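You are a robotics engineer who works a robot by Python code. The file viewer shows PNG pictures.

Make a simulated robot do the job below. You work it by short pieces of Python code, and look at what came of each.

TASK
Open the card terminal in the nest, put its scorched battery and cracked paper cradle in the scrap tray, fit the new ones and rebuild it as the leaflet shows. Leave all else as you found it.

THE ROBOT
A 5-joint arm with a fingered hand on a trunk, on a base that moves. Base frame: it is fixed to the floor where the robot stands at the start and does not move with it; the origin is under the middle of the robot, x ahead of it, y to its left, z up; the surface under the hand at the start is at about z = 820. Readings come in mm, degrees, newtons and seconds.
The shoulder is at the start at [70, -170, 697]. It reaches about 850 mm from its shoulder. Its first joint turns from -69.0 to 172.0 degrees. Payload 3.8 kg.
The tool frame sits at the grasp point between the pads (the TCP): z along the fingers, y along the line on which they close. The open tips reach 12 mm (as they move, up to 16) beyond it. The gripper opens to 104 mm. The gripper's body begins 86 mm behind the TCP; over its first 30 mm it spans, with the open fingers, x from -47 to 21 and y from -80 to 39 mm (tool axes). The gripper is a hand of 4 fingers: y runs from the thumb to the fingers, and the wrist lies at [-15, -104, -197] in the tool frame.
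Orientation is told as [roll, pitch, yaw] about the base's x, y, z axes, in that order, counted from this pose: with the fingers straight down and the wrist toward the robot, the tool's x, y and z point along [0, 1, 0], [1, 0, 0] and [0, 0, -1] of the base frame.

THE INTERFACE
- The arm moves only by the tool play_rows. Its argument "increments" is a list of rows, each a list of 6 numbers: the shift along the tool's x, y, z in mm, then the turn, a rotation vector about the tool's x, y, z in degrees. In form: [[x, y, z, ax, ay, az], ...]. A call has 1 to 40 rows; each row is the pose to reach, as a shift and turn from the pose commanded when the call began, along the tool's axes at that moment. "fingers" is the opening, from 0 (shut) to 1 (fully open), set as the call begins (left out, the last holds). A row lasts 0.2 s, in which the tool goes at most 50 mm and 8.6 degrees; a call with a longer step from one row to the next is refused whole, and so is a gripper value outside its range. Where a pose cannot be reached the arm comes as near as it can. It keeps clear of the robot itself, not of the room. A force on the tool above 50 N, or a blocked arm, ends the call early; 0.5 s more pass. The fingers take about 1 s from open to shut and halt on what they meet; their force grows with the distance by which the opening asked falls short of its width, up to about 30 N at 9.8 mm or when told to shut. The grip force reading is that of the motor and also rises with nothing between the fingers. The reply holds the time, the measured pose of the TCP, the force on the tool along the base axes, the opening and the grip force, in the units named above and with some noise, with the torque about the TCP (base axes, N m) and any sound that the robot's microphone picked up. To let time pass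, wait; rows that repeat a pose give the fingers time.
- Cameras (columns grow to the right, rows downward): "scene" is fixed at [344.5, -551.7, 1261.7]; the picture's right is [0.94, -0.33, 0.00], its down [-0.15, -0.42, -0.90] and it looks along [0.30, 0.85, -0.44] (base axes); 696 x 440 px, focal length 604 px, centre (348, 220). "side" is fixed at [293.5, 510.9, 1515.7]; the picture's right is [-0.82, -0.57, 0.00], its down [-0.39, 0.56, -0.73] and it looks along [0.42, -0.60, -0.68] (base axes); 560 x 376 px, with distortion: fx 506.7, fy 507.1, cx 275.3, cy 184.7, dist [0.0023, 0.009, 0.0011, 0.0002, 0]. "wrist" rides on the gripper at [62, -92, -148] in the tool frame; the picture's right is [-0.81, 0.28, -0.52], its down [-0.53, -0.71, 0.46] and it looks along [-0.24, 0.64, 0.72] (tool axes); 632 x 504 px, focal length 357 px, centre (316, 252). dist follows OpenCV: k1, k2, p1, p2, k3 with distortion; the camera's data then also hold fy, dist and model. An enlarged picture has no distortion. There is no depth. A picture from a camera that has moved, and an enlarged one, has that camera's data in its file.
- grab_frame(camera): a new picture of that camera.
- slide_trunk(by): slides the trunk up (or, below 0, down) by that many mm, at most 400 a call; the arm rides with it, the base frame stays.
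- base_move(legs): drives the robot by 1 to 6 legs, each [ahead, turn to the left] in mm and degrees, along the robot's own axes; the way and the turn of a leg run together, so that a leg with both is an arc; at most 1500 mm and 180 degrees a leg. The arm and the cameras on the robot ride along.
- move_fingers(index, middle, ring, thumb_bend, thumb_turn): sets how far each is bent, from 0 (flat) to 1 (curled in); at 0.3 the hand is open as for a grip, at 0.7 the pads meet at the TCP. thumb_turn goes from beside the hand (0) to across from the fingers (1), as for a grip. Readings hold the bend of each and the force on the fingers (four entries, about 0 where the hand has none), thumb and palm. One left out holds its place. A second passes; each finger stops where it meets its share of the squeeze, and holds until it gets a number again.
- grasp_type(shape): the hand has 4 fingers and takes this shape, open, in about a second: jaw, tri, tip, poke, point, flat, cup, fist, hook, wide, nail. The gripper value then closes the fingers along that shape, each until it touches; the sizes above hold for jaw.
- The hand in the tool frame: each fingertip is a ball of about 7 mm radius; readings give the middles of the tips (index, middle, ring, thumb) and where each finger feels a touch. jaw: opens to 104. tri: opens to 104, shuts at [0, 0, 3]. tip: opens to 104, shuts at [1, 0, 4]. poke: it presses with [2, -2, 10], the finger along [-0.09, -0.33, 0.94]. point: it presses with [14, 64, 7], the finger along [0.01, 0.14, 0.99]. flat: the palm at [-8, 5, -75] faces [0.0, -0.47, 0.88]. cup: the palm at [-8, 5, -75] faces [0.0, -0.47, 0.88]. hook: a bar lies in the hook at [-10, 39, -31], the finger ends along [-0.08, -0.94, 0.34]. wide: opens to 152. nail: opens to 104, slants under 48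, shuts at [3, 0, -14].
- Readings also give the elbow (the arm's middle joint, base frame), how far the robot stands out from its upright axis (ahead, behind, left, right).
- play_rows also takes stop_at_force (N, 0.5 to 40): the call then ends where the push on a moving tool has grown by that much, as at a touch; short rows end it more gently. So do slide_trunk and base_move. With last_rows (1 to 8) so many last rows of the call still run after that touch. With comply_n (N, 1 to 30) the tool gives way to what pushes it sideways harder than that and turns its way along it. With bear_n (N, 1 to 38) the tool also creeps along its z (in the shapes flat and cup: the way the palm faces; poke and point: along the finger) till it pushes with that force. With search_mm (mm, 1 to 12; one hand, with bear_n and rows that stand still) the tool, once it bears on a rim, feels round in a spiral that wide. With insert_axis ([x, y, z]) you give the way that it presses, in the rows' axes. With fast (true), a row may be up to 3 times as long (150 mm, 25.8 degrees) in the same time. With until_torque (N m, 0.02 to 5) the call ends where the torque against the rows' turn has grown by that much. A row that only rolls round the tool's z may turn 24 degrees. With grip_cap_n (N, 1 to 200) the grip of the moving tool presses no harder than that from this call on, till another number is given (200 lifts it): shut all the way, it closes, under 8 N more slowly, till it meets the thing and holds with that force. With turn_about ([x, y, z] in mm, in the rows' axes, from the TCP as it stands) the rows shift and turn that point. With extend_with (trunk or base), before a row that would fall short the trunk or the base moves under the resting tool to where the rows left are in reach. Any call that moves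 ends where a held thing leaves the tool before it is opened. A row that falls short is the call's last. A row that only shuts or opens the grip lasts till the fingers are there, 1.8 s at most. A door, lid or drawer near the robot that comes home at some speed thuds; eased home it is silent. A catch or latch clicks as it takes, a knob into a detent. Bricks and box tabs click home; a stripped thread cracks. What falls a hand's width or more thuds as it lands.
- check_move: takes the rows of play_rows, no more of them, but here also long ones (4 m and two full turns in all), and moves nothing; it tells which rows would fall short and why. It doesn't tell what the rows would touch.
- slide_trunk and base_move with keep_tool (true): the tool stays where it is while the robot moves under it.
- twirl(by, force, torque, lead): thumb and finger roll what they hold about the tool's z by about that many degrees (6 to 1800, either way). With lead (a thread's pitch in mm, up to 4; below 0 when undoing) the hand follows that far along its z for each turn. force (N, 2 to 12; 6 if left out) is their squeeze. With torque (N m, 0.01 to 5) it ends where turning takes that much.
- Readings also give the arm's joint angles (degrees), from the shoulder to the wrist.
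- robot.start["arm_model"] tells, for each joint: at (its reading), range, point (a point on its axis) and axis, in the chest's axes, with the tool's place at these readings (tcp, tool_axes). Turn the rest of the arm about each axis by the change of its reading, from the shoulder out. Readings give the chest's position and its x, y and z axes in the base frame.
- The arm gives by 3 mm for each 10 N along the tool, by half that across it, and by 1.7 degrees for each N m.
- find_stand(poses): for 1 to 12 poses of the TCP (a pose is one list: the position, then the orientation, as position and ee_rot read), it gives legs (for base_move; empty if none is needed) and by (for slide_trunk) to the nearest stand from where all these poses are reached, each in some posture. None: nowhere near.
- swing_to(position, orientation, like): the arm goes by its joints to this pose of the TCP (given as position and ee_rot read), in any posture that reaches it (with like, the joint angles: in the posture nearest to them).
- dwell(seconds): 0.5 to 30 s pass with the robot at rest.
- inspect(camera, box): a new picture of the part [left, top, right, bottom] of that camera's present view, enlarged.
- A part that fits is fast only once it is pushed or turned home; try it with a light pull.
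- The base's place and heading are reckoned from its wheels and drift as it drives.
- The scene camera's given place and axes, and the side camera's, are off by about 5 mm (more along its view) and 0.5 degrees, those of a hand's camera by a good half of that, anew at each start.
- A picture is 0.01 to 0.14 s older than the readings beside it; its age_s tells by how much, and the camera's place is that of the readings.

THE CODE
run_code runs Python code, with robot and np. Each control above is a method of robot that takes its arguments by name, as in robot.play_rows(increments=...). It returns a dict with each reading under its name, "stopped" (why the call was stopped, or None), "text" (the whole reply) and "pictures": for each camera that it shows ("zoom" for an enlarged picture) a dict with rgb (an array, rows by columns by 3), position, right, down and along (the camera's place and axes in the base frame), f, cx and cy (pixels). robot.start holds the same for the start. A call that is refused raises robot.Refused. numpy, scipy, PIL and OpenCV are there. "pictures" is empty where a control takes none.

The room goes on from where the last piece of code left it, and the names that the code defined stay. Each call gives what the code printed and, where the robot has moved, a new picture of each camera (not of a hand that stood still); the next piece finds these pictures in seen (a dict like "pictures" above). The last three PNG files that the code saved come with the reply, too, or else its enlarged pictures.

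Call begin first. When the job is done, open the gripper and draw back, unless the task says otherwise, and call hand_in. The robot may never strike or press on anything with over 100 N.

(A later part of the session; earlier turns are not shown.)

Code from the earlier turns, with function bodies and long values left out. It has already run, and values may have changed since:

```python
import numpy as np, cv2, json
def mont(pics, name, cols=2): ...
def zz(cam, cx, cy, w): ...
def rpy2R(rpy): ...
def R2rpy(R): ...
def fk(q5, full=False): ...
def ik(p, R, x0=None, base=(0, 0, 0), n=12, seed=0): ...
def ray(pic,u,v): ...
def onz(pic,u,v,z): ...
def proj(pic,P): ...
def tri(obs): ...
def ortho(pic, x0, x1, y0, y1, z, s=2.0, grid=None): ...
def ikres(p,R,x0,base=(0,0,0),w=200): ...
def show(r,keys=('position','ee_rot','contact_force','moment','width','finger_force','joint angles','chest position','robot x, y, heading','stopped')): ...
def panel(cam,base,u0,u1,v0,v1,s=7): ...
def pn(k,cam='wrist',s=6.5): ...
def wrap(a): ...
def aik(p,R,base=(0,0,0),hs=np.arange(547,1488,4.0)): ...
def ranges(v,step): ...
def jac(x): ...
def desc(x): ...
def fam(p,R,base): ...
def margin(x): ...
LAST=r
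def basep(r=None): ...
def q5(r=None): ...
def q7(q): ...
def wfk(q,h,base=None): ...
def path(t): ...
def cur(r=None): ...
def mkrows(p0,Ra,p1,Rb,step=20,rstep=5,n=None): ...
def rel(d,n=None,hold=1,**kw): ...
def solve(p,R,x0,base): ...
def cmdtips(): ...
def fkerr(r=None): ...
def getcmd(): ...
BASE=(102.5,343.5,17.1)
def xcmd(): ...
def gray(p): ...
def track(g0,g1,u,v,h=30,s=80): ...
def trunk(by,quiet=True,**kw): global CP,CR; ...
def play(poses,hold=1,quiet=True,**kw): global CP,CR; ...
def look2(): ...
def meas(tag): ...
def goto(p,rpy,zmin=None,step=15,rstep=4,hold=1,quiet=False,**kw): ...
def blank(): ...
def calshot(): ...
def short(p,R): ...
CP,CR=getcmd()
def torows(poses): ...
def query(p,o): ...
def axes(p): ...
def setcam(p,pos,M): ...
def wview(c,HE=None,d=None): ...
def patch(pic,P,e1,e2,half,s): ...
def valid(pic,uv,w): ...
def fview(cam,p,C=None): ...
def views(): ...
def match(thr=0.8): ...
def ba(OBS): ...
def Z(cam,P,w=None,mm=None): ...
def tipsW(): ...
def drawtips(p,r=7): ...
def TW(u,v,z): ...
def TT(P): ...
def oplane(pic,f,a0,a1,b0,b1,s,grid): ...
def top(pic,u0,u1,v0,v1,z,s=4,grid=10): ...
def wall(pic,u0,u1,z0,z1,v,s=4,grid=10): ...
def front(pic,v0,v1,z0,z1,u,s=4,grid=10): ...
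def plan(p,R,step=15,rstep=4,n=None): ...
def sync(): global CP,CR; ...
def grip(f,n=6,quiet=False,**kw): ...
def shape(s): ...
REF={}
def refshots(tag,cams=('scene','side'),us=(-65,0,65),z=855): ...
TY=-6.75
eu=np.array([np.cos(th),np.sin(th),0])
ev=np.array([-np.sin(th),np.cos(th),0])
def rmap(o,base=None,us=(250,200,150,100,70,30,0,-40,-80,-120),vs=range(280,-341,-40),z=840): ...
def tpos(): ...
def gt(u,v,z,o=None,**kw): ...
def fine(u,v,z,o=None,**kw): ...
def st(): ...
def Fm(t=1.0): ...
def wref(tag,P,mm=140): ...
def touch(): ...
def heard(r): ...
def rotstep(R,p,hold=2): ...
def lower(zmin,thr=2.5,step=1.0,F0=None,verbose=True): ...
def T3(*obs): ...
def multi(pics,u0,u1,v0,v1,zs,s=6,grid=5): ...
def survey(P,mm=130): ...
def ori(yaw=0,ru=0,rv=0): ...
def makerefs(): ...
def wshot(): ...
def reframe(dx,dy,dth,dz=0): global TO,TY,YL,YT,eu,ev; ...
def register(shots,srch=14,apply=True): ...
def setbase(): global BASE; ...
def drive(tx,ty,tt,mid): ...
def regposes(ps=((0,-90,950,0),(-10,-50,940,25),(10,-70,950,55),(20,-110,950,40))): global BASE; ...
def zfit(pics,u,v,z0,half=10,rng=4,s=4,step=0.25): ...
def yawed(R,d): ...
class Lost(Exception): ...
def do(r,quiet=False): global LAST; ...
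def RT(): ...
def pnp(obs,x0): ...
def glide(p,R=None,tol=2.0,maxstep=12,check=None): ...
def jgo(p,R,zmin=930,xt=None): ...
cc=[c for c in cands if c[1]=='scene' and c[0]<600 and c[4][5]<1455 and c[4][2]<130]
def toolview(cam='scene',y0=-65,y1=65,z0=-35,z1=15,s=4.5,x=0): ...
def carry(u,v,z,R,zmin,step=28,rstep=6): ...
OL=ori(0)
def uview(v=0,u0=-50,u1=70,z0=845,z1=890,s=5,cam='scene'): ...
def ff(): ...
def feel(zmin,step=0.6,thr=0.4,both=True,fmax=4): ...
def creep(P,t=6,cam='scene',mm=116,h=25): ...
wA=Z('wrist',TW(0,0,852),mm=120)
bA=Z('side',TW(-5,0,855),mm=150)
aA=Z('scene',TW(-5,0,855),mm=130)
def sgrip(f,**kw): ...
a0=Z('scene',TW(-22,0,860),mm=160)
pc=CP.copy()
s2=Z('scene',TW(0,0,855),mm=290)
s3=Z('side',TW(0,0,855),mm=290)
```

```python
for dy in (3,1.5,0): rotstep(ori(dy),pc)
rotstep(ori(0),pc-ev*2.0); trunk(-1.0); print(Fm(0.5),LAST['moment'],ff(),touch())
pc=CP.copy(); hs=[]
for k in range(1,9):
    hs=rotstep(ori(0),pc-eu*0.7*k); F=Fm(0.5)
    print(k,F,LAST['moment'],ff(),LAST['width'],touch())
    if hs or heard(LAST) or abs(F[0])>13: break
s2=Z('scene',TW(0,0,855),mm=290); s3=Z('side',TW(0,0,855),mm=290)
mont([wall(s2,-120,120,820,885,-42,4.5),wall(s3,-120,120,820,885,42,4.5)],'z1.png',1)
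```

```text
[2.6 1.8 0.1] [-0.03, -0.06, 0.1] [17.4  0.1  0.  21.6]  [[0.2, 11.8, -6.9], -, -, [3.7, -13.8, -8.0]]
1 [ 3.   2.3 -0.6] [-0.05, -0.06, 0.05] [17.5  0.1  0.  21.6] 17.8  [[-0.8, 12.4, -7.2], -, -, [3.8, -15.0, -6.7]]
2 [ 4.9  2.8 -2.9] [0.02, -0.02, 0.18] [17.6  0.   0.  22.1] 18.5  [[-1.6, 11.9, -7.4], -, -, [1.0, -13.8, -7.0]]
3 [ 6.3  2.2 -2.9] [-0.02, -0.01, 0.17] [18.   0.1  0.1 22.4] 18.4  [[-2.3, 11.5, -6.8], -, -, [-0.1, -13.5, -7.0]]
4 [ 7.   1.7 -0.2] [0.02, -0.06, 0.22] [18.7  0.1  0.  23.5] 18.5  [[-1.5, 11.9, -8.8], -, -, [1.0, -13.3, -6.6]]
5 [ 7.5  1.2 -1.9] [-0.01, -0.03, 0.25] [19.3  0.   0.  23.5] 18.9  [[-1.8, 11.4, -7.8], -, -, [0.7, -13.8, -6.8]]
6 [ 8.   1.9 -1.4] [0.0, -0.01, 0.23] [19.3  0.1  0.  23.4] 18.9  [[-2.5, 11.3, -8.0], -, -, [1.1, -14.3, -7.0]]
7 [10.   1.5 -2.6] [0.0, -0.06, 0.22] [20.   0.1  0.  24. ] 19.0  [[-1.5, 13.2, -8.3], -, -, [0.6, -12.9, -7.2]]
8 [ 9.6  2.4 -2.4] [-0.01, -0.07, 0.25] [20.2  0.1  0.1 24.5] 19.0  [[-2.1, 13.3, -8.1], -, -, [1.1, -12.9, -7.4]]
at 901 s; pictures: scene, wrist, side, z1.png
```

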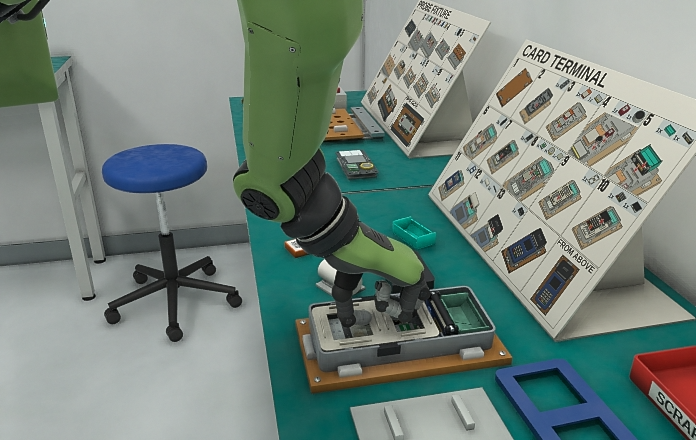

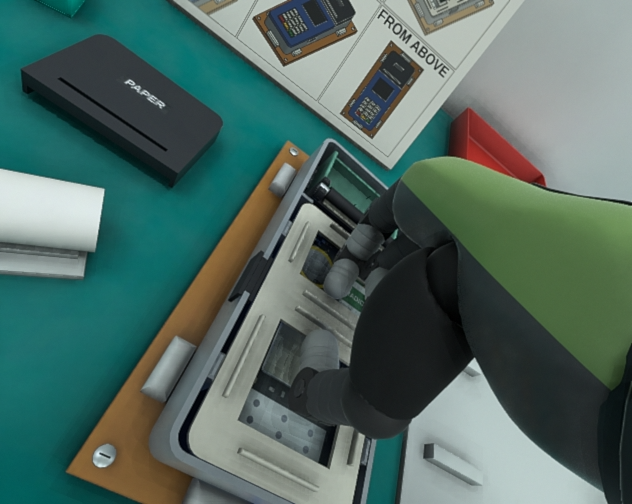

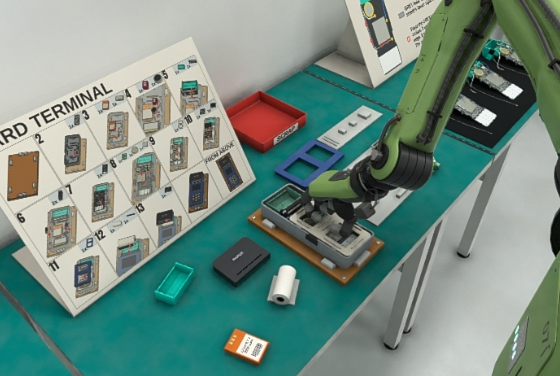

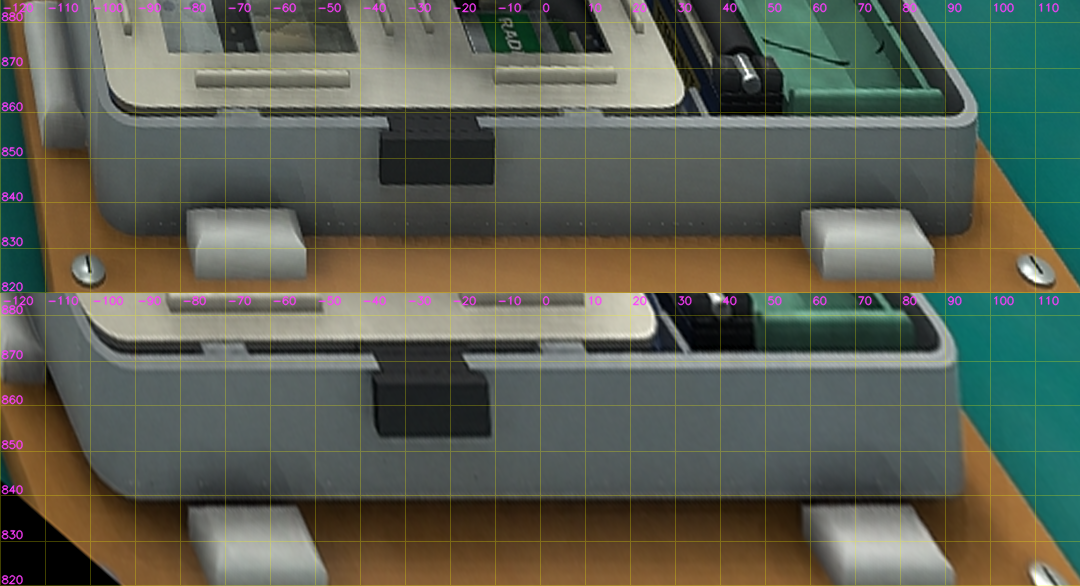

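```python
for k in (6,4,2,0): rotstep(ori(0),pc-eu*0.7*k)
print(Fm(0.5),LAST['moment'],ff())
sgrip(0,grip_cap_n=5); print(Fm(0.5)); 
for i in range(4):
    if CP[2]<846.2: break
    trunk(-0.8); F=Fm(0.5); print(CP[2].round(1),F)
    if F[2]>1.5: break
grip(0.22); grip(0.28); print(touch()); trunk(25); st()
s2=Z('scene',TW(0,0,855),mm=290); s3=Z('side',TW(0,0,855),mm=290)
mont([wall(s2,-120,120,820,885,-42,4.5),wall(s3,-120,120,820,885,42,4.5)],'z1.png',1)
```

```text
[ 0.6  2.8 -1.7] [-0.01, -0.02, 0.25] [15.5  0.   0.  28. ]
w 18.5 f 5.4 [7.0, 0.0, 0.0, 0.0, 18.9, 0.1] tips [[2.1, 16.3, -13.4], [-8.6, -2.4, -55.7], [-24.7, -5.1, -63.2], [3.4, -19.1, -13.7]] F [2.4, -1.2, 1.0]
[ 1.8 -1.1  1.2]
847.9 [ 2.4 -1.3  3.6]
w 23.2 f 0.1 [0.1, 0.1, 0.1, 0.1, 0.0, 0.0] tips [[2.8, 18.7, -14.5], [-9.0, -3.9, -48.4], [-24.8, -6.7, -55.8], [1.9, -19.3, -14.6]] F [-0.1, -0.3, -0.3]
w 29.0 f 0.0 [0.0, 0.0, 0.1, 0.1, 0.0, 0.1] tips [[3.2, 22.2, -14.4], [-8.7, -4.0, -46.4], [-25.0, -7.7, -55.1], [1.6, -21.7, -15.3]] F [-0.6, 0.0, 0.3]
-
T cmd [-22.07  -3.27 872.9 ] [ 0.    0.   -6.27] read [-20.62  -4.06 873.3 ] [0.0, -0.1, -6.4] F [0.5, -0.8, 0.0] w 29.0
at 914 s; pictures: scene, wrist, side, z1.png
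```

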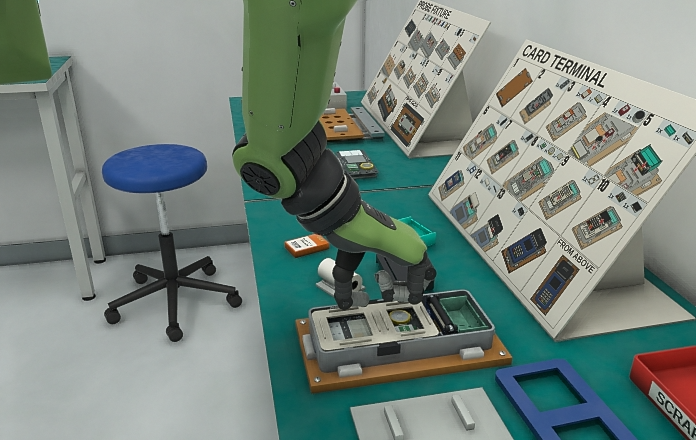

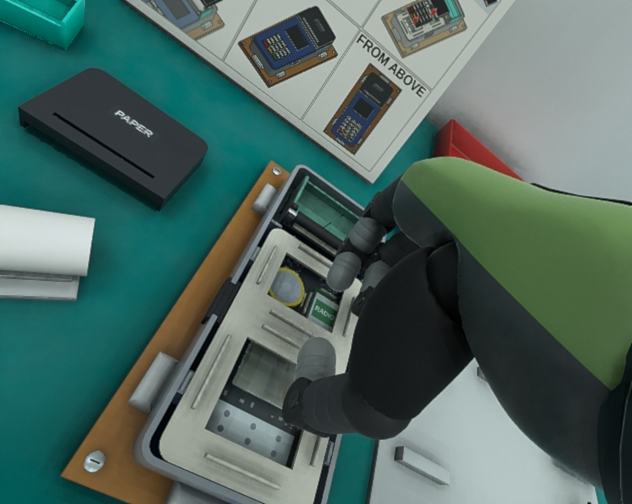

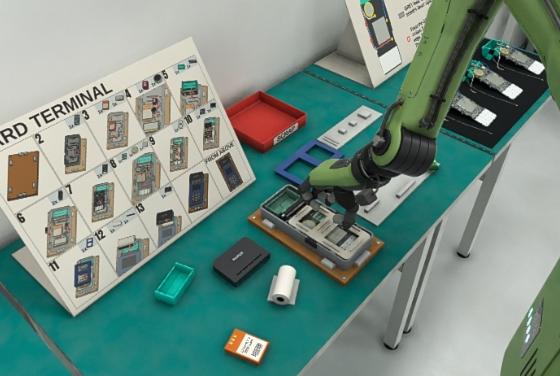

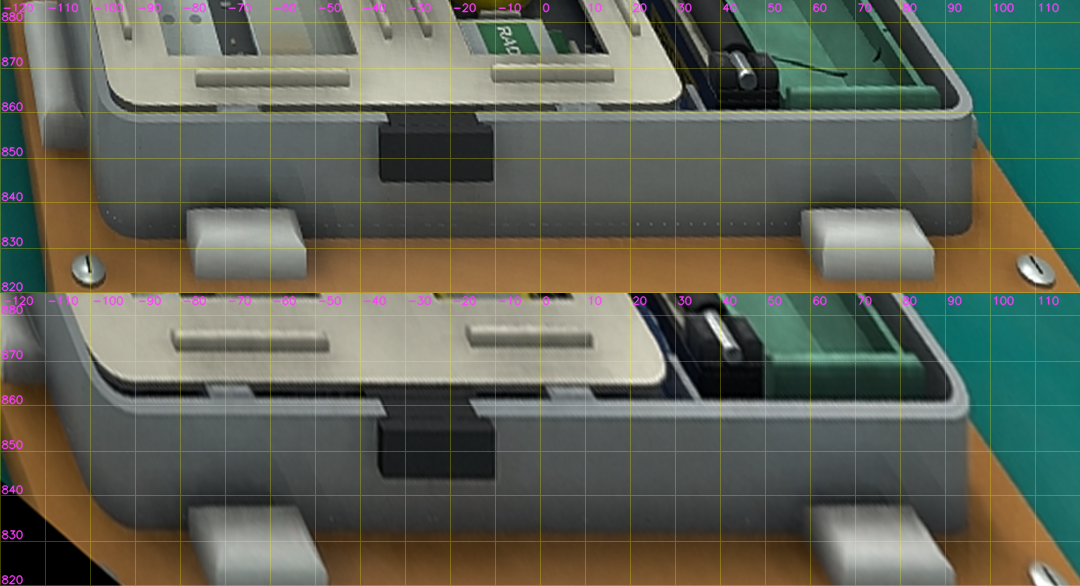

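```python
trunk(60); c=cc[0]; jgo(c[2],c[3],zmin=930); st()
grip(0.2,grip_cap_n=200)
def mf(quiet=False,**kw):
    r=do(robot.move_fingers(**{k:float(v) for k,v in kw.items()}),True)
    if not quiet: print(kw,r['bend'],r['fingertips'],ff())
    return r
ims=[]
for b in (0.9,0.85,0.8,0.75,0.7,0.55,0.4,0.3,0.2,0.1,0.0):
    mf(middle=b,ring=b)
    if b in (0.85,0.8,0.75,0.55,0.2,0.1): ims.append(toolview(y0=-55,y1=115,z0=-50,z1=20,s=3.4,x=-11))
mont(ims,'z1.png',2)
```

```text
path x range 580.0 623.0 low 926.0
T cmd [  23.58 -167.39 1100.  ] [-22.04 -18.75 -27.3 ] read [  23.28 -168.24 1098.7 ] [-22.2, -18.7, -27.4] F [-0.7, -0.4, -0.1] w 29.0 
w 20.8 f 0.0 [0.0, 0.1, 0.0, 0.1, 0.0, 0.0] tips [[2.6, 18.2, -12.5], [-8.7, -4.0, -46.4], [-25.0, -7.7, -55.1], [2.7, -17.4, -15.2]] F [-0.4, 0.3, 0.0]
{'middle': 0.9, 'ring': 0.9} [0.72, 0.9, 0.9, 0.5, 1.0] [[2.6, 18.2, -12.5], [-9.4, -13.1, -38.7], [-23.9, -17.4, -44.2], [2.7, -17.4, -15.2]] [0.1 0.  0.1 0. ]
{'middle': 0.85, 'ring': 0.85} [0.72, 0.85, 0.85, 0.5, 1.0] [[2.6, 18.2, -12.5], [-9.2, -13.7, -27.8], [-24.4, -16.6, -31.7], [2.7, -17.4, -15.2]] [0.1 0.  0.1 0.1]
{'middle': 0.8, 'ring': 0.8} [0.72, 0.8, 0.8, 0.5, 1.0] [[2.6, 18.2, -12.5], [-8.7, -9.9, -15.6], [-25.5, -12.0, -20.3], [2.7, -17.4, -15.2]] [0.  0.1 0.  0.1]
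{'middle': 0.75, 'ring': 0.75} [0.72, 0.75, 0.75, 0.5, 1.0] [[2.6, 18.2, -12.5], [-11.0, -3.2, -5.1], [-25.9, -4.6, -8.1], [3.0, -19.1, -15.0]] [0.  0.  0.  0.1]
{'middle': 0.7, 'ring': 0.7} [0.72, 0.7, 0.7, 0.5, 1.0] [[2.6, 18.2, -12.5], [-10.5, 5.7, 3.4], [-27.8, 7.9, -0.5], [3.0, -18.0, -14.9]] [0.1 0.  0.1 0. ]
{'middle': 0.55, 'ring': 0.55} [0.72, 0.56, 0.55, 0.5, 1.0] [[2.6, 18.2, -12.5], [-11.6, 25.9, 4.3], [-28.2, 26.1, 0.1], [3.0, -18.0, -14.9]] [0.  0.  0.1 0. ]
{'middle': 0.4, 'ring': 0.4} [0.72, 0.4, 0.4, 0.5, 1.0] [[2.6, 18.2, -12.5], [-11.2, 46.0, 3.1], [-28.3, 46.8, -0.6], [3.0, -18.0, -14.9]] [0.1 0.1 0.  0.1]
{'middle': 0.3, 'ring': 0.3} [0.72, 0.3, 0.3, 0.5, 1.0] [[2.6, 18.2, -12.5], [-11.3, 59.2, 4.5], [-28.5, 60.3, 1.5], [3.0, -18.0, -14.9]] [0.  0.  0.1 0. ]
{'middle': 0.2, 'ring': 0.2} [0.72, 0.2, 0.2, 0.5, 1.0] [[2.6, 18.2, -12.5], [-10.9, 76.1, 0.7], [-29.0, 73.2, -4.8], [3.0, -18.0, -14.9]] [0.1 0.  0.  0. ]
{'middle': 0.1, 'ring': 0.1} [0.72, 0.1, 0.1, 0.5, 1.0] [[2.6, 18.2, -12.5], [-11.3, 91.8, -7.3], [-31.5, 86.2, -13.1], [3.0, -18.0, -14.9]] [0.  0.  0.1 0. ]
{'middle': 0.0, 'ring': 0.0} [0.72, 0.0, 0.01, 0.5, 1.0] [[2.6, 18.2, -12.5], [-11.2, 105.9, -18.9], [-33.1, 97.1, -24.1], [3.0, -18.0, -14.9]] [0.  0.1 0.1 0.1]
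at 938 s; pictures: scene, wrist, side, z1.png
```

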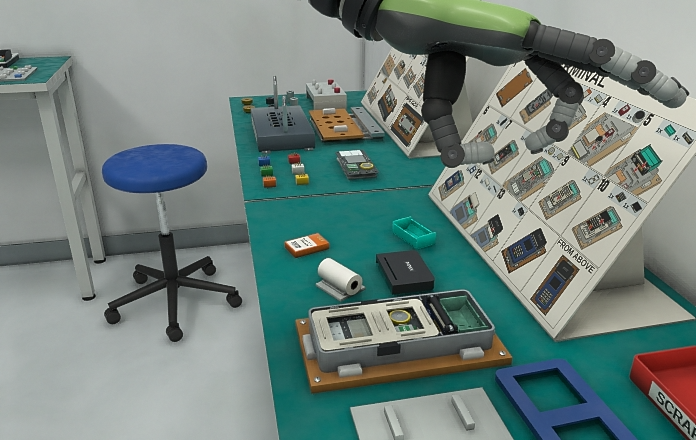

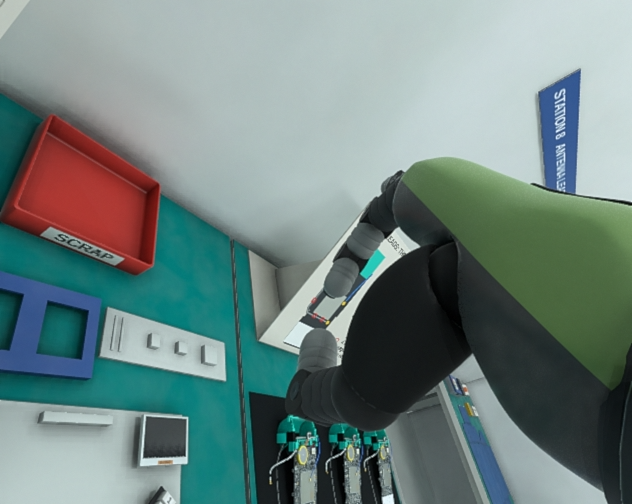

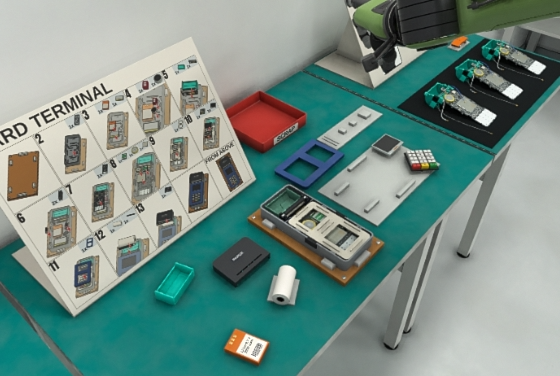

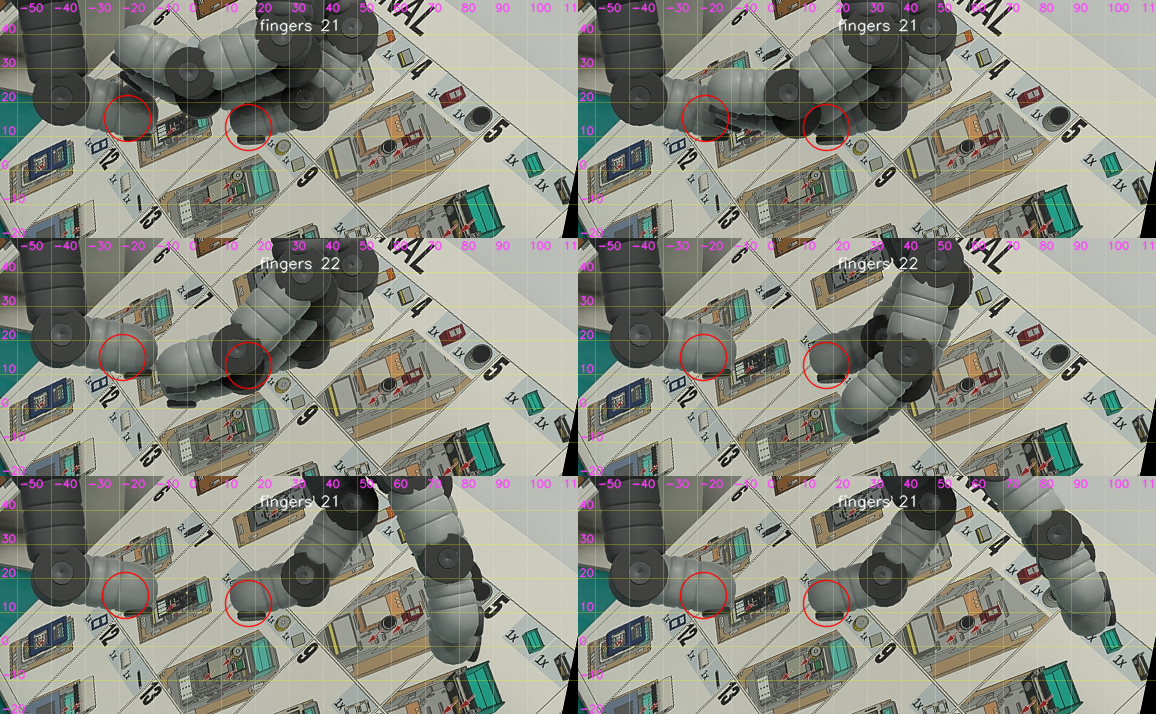

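```python
import inspect as _i
print(st())
print(BASE, TY)
import time
```

```text
T cmd [  23.58 -167.39 1100.  ] [-22.04 -18.75 -27.3 ] read [  23.43 -167.82 1100.5 ] [-22.1, -18.7, -27.3] F [-0.1, 0.5, 0.4] w 21.2 
None
(129.3625, 238.72499999999997, 9.962507760373457) -6.2701530283404425
at 938 s; pictures: none, as the robot has not moved
```

```python
a=Z('side',TW(-10,0,855),mm=230)
b=Z('scene',TW(-10,0,855),mm=230)
c=robot.grab_frame(camera='wrist')['pictures']['wrist']
print(type(a), a.keys() if isinstance(a,dict) else None)
mont([a,b],'z1.png',2)
mont([c],'z2.png',1)
for k in REF: print(k, type(REF[k]), (list(REF[k].keys()) if isinstance(REF[k],dict) else len(REF[k])))
```

```text
<class 'dict'> dict_keys(['position', 'right', 'down', 'along', 'f', 'cx', 'cy', 'age_s', 'rgb'])
closed <class 'dict'> ['scene', 'side']
bay <class 'tuple'> 3
open <class 'dict'> ['wA', 'wB', 'bA', 'aA', 'aB', 'aC']
frame <class 'dict'> ['w', 'a', 'b']
at 938 s; pictures: z1.png, z2.png
```

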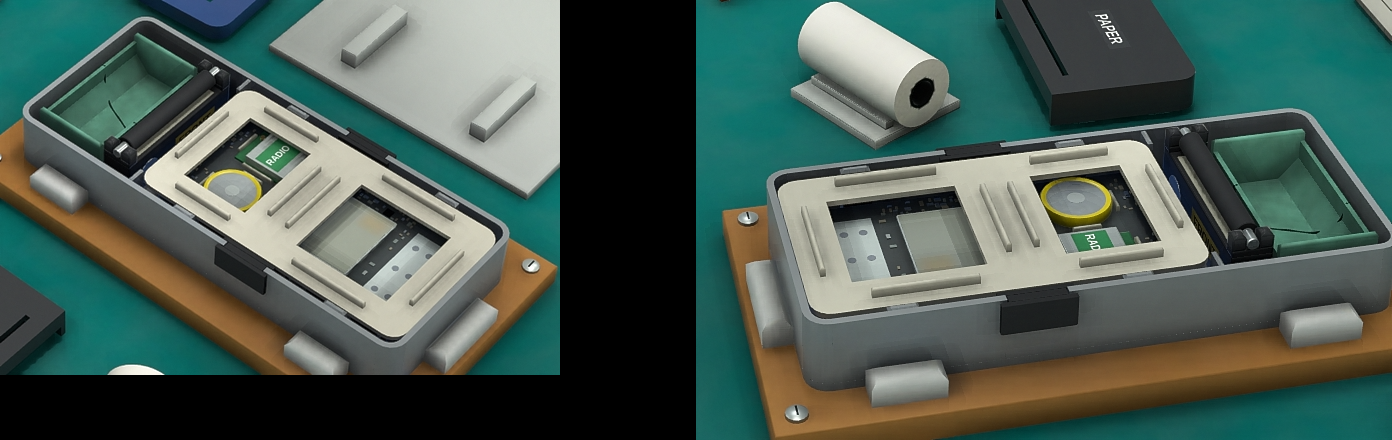

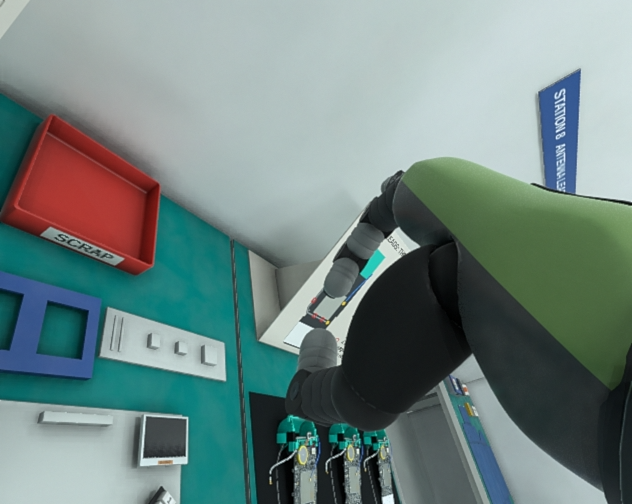

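```python
s=robot.grab_frame(camera='scene')['pictures']['scene']
d=robot.grab_frame(camera='side')['pictures']['side']
mont([s,d],'z1.png',2)
a=Z('side',TW(-22,38,855),mm=70)
b=Z('scene',TW(-22,-38,855),mm=70)
mont([a,b],'z2.png',2)
a=Z('side',TW(-22,-38,855),mm=70)
b=Z('scene',TW(-22,38,855),mm=70)
mont([a,b],'z3.png',2)
```

```text
at 938 s; pictures: z1.png, z2.png, z3.png
```

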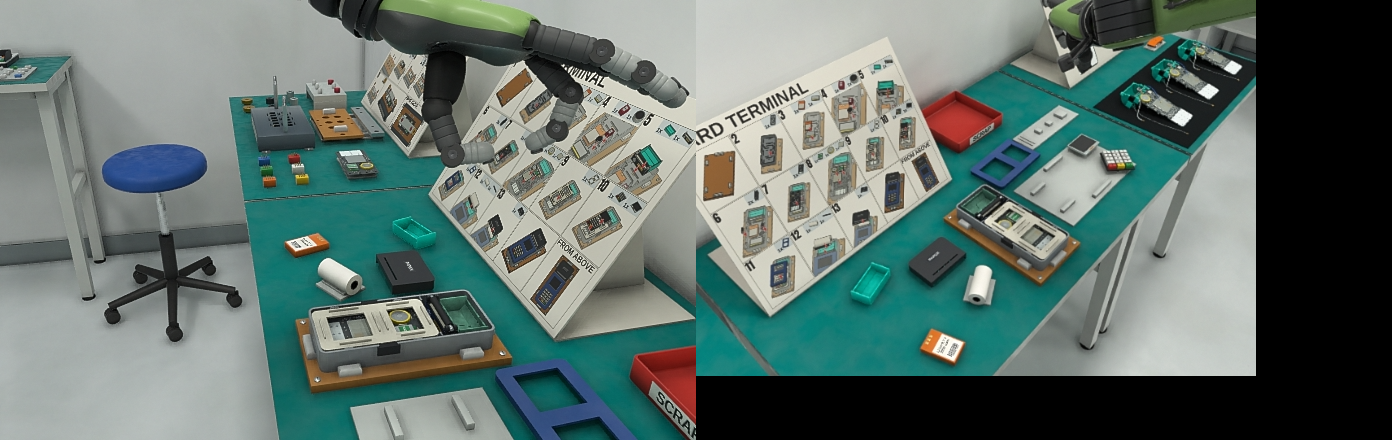

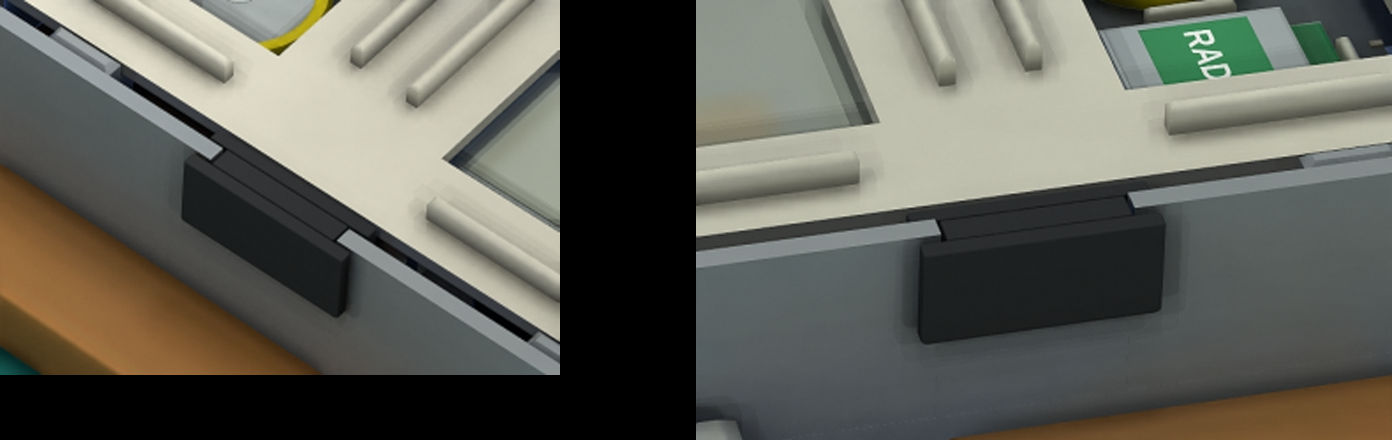

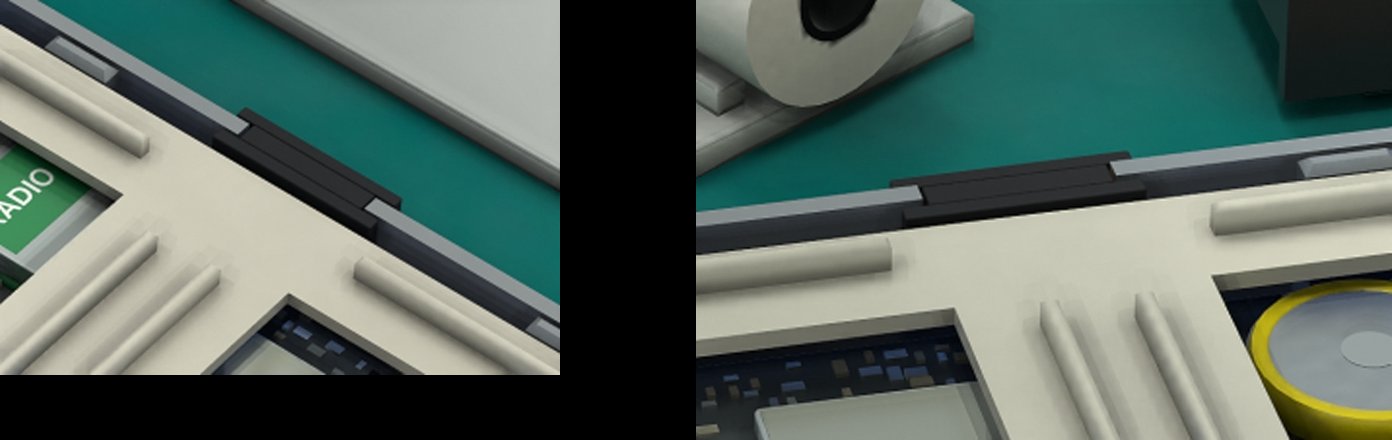

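```python
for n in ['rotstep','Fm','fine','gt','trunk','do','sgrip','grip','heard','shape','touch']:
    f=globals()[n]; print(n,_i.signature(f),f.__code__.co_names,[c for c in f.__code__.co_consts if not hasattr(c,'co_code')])
shape('nail')
jgo(TW(-21.9,-1.6,950),ori(0),zmin=930)
st()
grip(0.36,grip_cap_n=8)
gt(-21.9,-1.6,875,ori(0),zmin=870)
st()
r=robot.dwell(seconds=1); print({k:v for k,v in r.items() if k not in('text','pictures')})
```

```text
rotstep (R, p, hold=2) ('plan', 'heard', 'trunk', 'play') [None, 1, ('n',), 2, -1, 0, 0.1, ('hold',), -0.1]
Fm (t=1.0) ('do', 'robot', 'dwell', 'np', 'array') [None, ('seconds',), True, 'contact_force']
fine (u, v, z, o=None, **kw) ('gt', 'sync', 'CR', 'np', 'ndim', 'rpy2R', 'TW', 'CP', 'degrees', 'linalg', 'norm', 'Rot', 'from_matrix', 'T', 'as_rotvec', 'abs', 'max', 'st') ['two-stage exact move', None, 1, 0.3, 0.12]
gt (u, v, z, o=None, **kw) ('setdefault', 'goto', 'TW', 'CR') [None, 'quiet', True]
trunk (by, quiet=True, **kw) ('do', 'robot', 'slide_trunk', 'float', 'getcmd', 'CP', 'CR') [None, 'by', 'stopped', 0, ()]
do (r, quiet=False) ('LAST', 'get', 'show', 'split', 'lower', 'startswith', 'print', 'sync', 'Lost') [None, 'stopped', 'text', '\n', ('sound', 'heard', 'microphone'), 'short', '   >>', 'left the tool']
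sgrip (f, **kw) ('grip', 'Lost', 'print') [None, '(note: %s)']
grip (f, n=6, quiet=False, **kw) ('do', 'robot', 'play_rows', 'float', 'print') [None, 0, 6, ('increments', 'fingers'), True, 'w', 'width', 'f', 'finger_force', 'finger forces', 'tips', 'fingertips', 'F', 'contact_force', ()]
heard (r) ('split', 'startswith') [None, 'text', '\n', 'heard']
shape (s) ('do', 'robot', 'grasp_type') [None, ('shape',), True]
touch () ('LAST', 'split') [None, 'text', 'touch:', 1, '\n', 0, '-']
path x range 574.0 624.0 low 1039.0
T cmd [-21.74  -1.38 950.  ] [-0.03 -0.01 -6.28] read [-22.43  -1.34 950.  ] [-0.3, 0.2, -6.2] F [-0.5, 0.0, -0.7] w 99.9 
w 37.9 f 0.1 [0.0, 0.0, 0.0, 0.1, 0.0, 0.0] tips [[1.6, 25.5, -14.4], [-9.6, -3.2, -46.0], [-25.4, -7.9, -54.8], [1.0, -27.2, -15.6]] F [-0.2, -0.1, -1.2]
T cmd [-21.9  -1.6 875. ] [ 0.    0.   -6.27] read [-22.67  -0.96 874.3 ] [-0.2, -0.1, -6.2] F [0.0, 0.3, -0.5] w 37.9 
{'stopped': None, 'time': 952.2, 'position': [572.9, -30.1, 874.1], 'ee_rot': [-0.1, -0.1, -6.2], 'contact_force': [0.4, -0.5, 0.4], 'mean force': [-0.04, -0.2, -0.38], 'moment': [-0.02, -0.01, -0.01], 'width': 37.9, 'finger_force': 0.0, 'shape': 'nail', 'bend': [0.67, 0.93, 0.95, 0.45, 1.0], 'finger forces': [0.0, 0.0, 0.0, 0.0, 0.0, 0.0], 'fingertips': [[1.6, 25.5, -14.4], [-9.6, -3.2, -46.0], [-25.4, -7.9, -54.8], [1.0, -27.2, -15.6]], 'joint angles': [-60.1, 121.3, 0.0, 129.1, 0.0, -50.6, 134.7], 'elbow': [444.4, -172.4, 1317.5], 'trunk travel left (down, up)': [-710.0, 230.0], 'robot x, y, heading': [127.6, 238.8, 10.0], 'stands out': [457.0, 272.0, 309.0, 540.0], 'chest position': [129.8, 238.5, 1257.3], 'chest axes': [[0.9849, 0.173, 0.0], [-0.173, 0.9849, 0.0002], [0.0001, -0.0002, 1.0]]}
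at 952 s; pictures: scene, wrist, side
```

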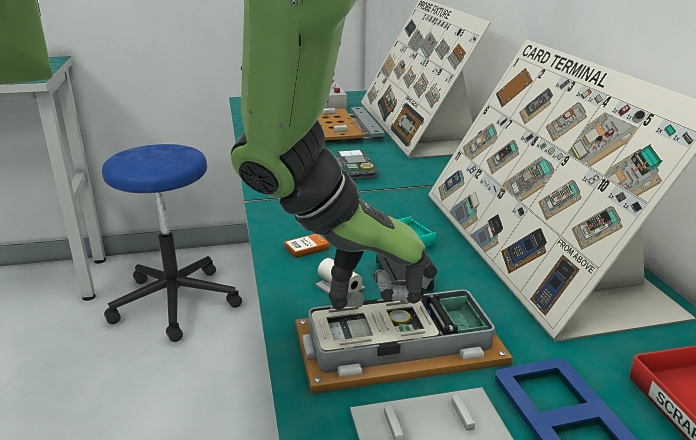

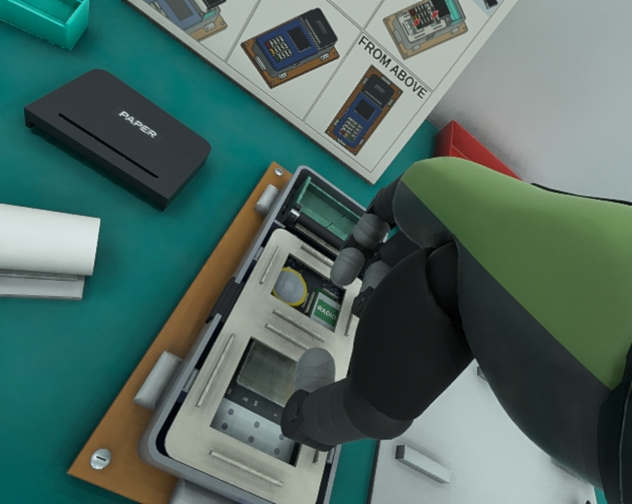

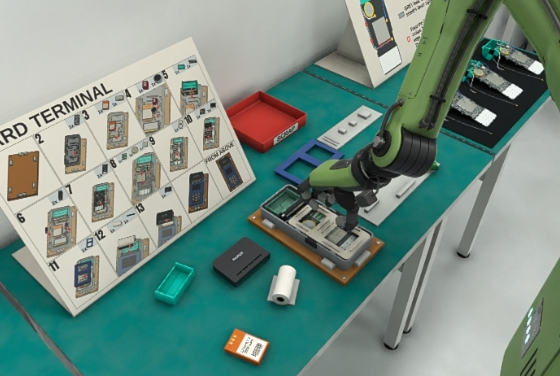

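```python
def FM(t=1.0):
    r=do(robot.dwell(seconds=t),True)
    return np.array(r['mean force']),np.array(r['moment'])
def FMm(n=3,t=0.5):
    a=[FM(t) for _ in range(n)]
    return np.mean([x[0] for x in a],0).round(2),np.mean([x[1] for x in a],0).round(3)
grip(0.27,grip_cap_n=8)
F0,M0=FMm(4); print(F0,M0)
fine(-21.9,-1.6,853,ori(0),zmin=850)
a0=Z('scene',TW(-22,0,862),mm=140)
trunk(-4); print(ff(),Fm())
trunk(845.7-CP[2]); print(ff(),Fm()); st()
a1=Z('scene',TW(-22,0,862),mm=140)
sgrip(0,grip_cap_n=10)
print(FMm())
a2=Z('scene',TW(-22,0,862),mm=140)
b2=Z('side',TW(-22,0,862),mm=140)
mont([a0,a1,a2,b2],'z1.png',2)
```

```text
w 28.8 f 0.0 [0.0, 0.0, 0.0, 0.0, 0.0, 0.0] tips [[2.2, 22.2, -14.0], [-9.6, -3.2, -46.0], [-25.4, -7.9, -54.8], [1.8, -22.0, -14.2]] F [-0.7, 0.4, 0.2]
[-0.14 -0.08 -0.13] [-0.   -0.01 -0.01]
T cmd [-21.91  -1.67 852.9 ] [ 0.02 -0.01 -6.27] read [-22.14  -3.02 852.2 ] [-0.2, -0.1, -6.2] F [0.2, -0.1, -0.2] w 28.8 
[0.1 0.  0.1 0.1] [ 0.1 -0.3  0.3]
[0.  0.  0.1 0. ] [-0.2 -0.6 -0.2]
T cmd [-21.91  -1.67 845.7 ] [ 0.02 -0.01 -6.27] read [-21.82  -2.28 844.9 ] [-0.2, 0.0, -6.2] F [-0.2, -0.6, -0.2] w 28.8 
w 21.1 f 10.0 [9.3, 0.0, 0.0, 0.1, 9.2, 0.0] tips [[3.3, 17.7, -14.1], [-9.2, -2.8, -58.1], [-25.1, -5.3, -66.0], [2.7, -19.1, -15.0]] F [0.0, -1.3, 1.9]
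(array([-0.3 , -2.13,  2.14]), array([ 0.01, -0.01, -0.02]))
at 966 s; pictures: scene, wrist, side, z1.png
```

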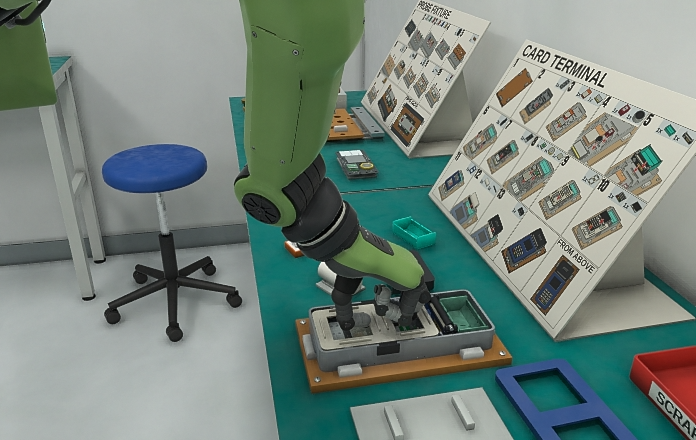

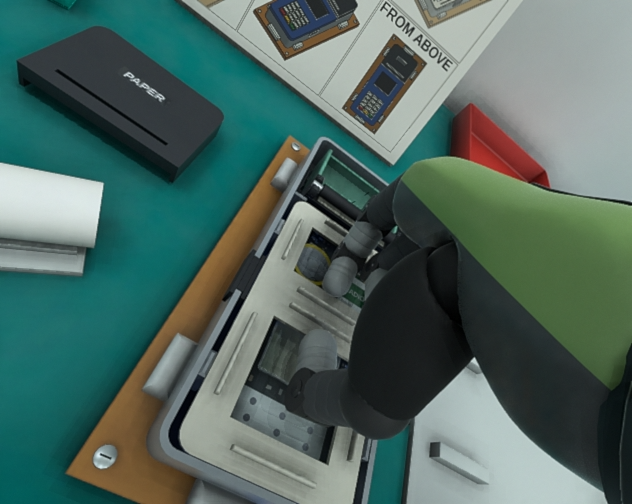

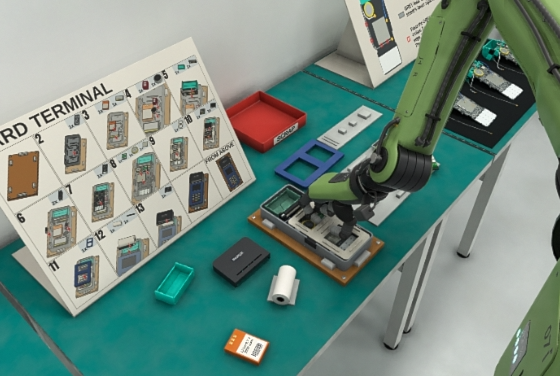

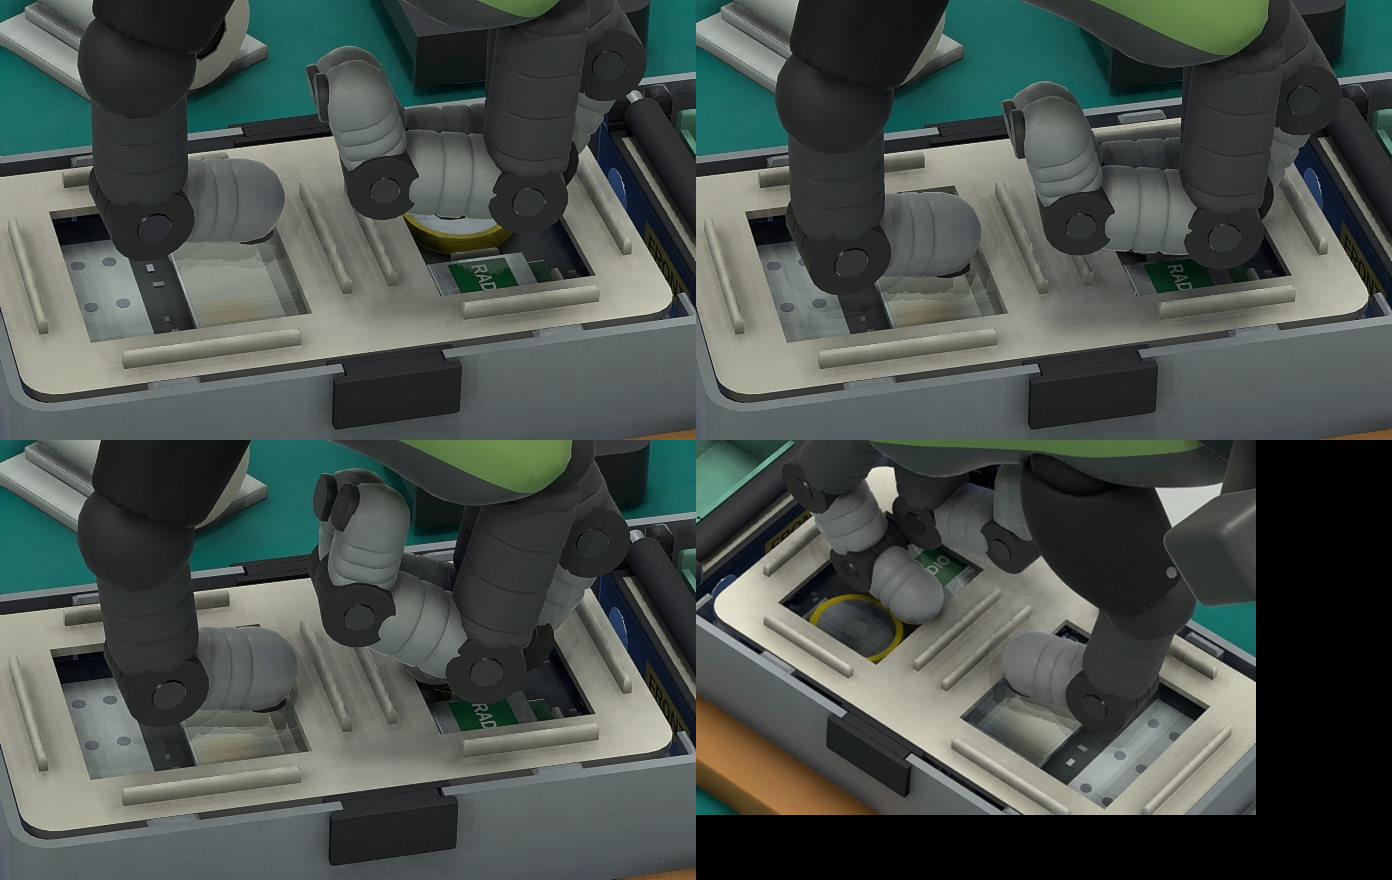

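```python
sgrip(0,grip_cap_n=20)
trunk(0.6)
print(FMm(), ff())
P0=CP.copy()
for yaw in (4,8,12):
    rotstep(ori(yaw),P0)
    print(yaw,FMm(),ff(),LAST['width'],heard(LAST))
a2=Z('scene',TW(-22,0,858),mm=160)
b2=Z('side',TW(-22,0,858),mm=160)
mont([a2,b2],'z1.png',2); st()
```

```text
w 20.4 f 20.3 [19.0, 0.1, 0.0, 0.0, 17.8, 0.0] tips [[2.2, 17.6, -13.7], [-9.2, -1.8, -58.2], [-25.1, -4.2, -65.0], [2.4, -18.7, -14.8]] F [0.5, -0.7, 4.1]
(array([0.33, 0.19, 3.45]), array([-0.01,  0.01,  0.01])) [18.7  0.1  0.  17.7]
4 (array([ 1.97, -0.15, -1.47]), array([-0.08, -0.05, -0.05])) [ 5.9  0.   0.1 19.3] 18.9 []
8 (array([ 2.89,  0.34, -1.17]), array([-0.02, -0.06, -0.13])) [ 6.9  0.   0.  13.3] 19.0 []
12 (array([ 2.6 ,  0.03, -0.23]), array([-0.02, -0.06, -0.15])) [ 7.8  0.   0.  13.5] 19.1 []
T cmd [-21.91  -1.67 846.3 ] [0.   0.   5.73] read [-21.22  -2.21 846.6 ] [0.0, 0.0, 5.6] F [2.2, -0.1, 0.5] w 19.1
at 978 s; pictures: scene, wrist, side, z1.png
```

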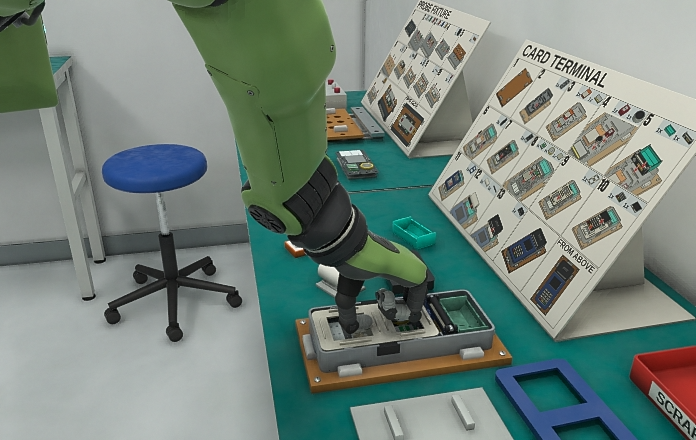

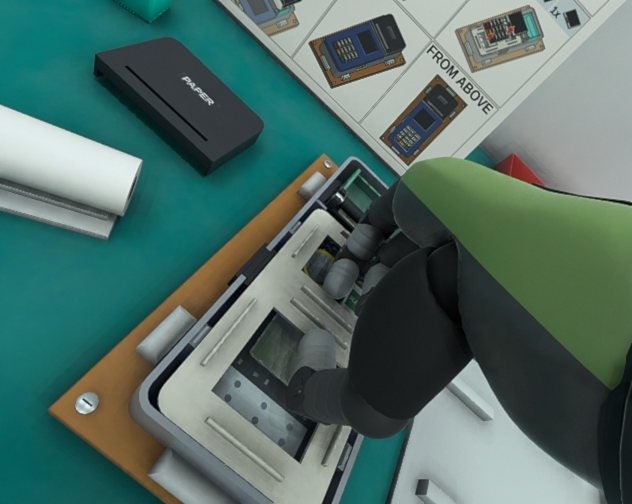

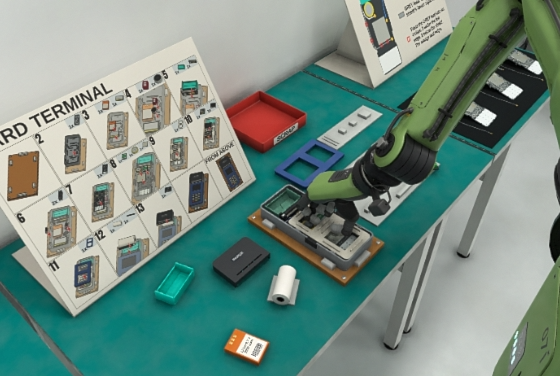

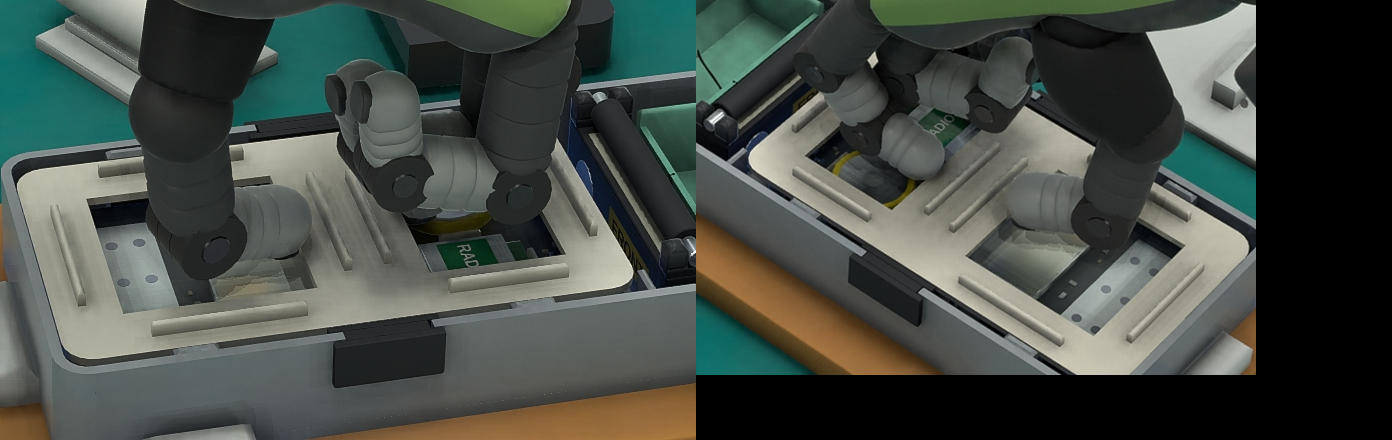

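```python
print(LAST['text'])
sgrip(0,grip_cap_n=200)
print(FMm(),ff(),LAST['width'],LAST['finger_force'])
print(LAST['text'])
```

```text
time: 977.6
position: [574.2, -31.1, 846.6]
ee_rot: [0.0, 0.0, 5.6]
contact_force: [2.2, -0.1, 0.5]
mean force: [2.49, -0.03, -0.32]
moment: [-0.04, -0.05, -0.14]
width: 19.1
finger_force: 4.4
shape: nail
bend: [0.72, 0.96, 0.98, 0.5, 1.0]
finger forces: [7.8, 0.0, 0.0, 0.0, 13.5, 0.0]
fingertips: [[1.3, 18.1, -13.7], [-9.2, -4.1, -52.2], [-25.6, -6.6, -60.2], [3.6, -17.8, -13.8]]
touch: [[5.4, 13.6, -6.7], -, -, [3.0, -12.2, -6.5]]
joint angles: [-54.1, 110.9, 0.0, 127.1, 0.0, -40.0, 114.4]
elbow: [397.6, -210.8, 1274.7]
trunk travel left (down, up): [-678.0, 262.0]
robot x, y, heading: [127.7, 238.8, 10.0]
stands out: [452.0, 272.0, 309.0, 565.0]
chest position: [130.4, 238.3, 1225.7]
chest axes: [[0.9849, 0.173, -0.0005], [-0.173, 0.9849, 0.0003], [0.0005, -0.0002, 1.0]]
w 19.2 f 4.4 [7.6, 0.0, 0.0, 0.0, 13.3, 0.0] tips [[1.3, 18.1, -13.7], [-9.0, -3.5, -51.2], [-25.6, -5.7, -58.8], [3.6, -17.8, -13.8]] F [3.1, -0.7, -0.1]
(array([ 2.99,  0.02, -0.45]), array([-0.02, -0.06, -0.16])) [ 7.6  0.   0.1 13.3] 19.2 4.8
time: 980.4
position: [574.2, -31.1, 846.6]
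ee_rot: [0.0, 0.0, 5.6]
contact_force: [3.2, -0.3, -0.8]
mean force: [3.19, 0.0, -0.51]
moment: [-0.01, -0.08, -0.15]
width: 19.2
finger_force: 4.8
shape: nail
bend: [0.72, 0.95, 0.97, 0.5, 1.0]
finger forces: [7.6, 0.0, 0.1, 0.0, 13.3, 0.0]
fingertips: [[1.3, 18.1, -13.7], [-9.0, -3.5, -51.2], [-25.6, -5.7, -58.8], [3.6, -17.8, -13.8]]
touch: [[4.8, 13.8, -7.6], -, -, [3.5, -13.4, -6.9]]
joint angles: [-54.1, 110.9, 0.0, 127.1, 0.0, -40.0, 114.3]
elbow: [397.6, -210.8, 1274.7]
trunk travel left (down, up): [-678.0, 262.0]
robot x, y, heading: [127.7, 238.8, 10.0]
stands out: [452.0, 272.0, 309.0, 565.0]
chest position: [130.4, 238.3, 1225.7]
chest axes: [[0.9849, 0.173, -0.0005], [-0.173, 0.9849, 0.0003], [0.0005, -0.0002, 1.0]]
at 980 s; pictures: scene, wrist, side
```

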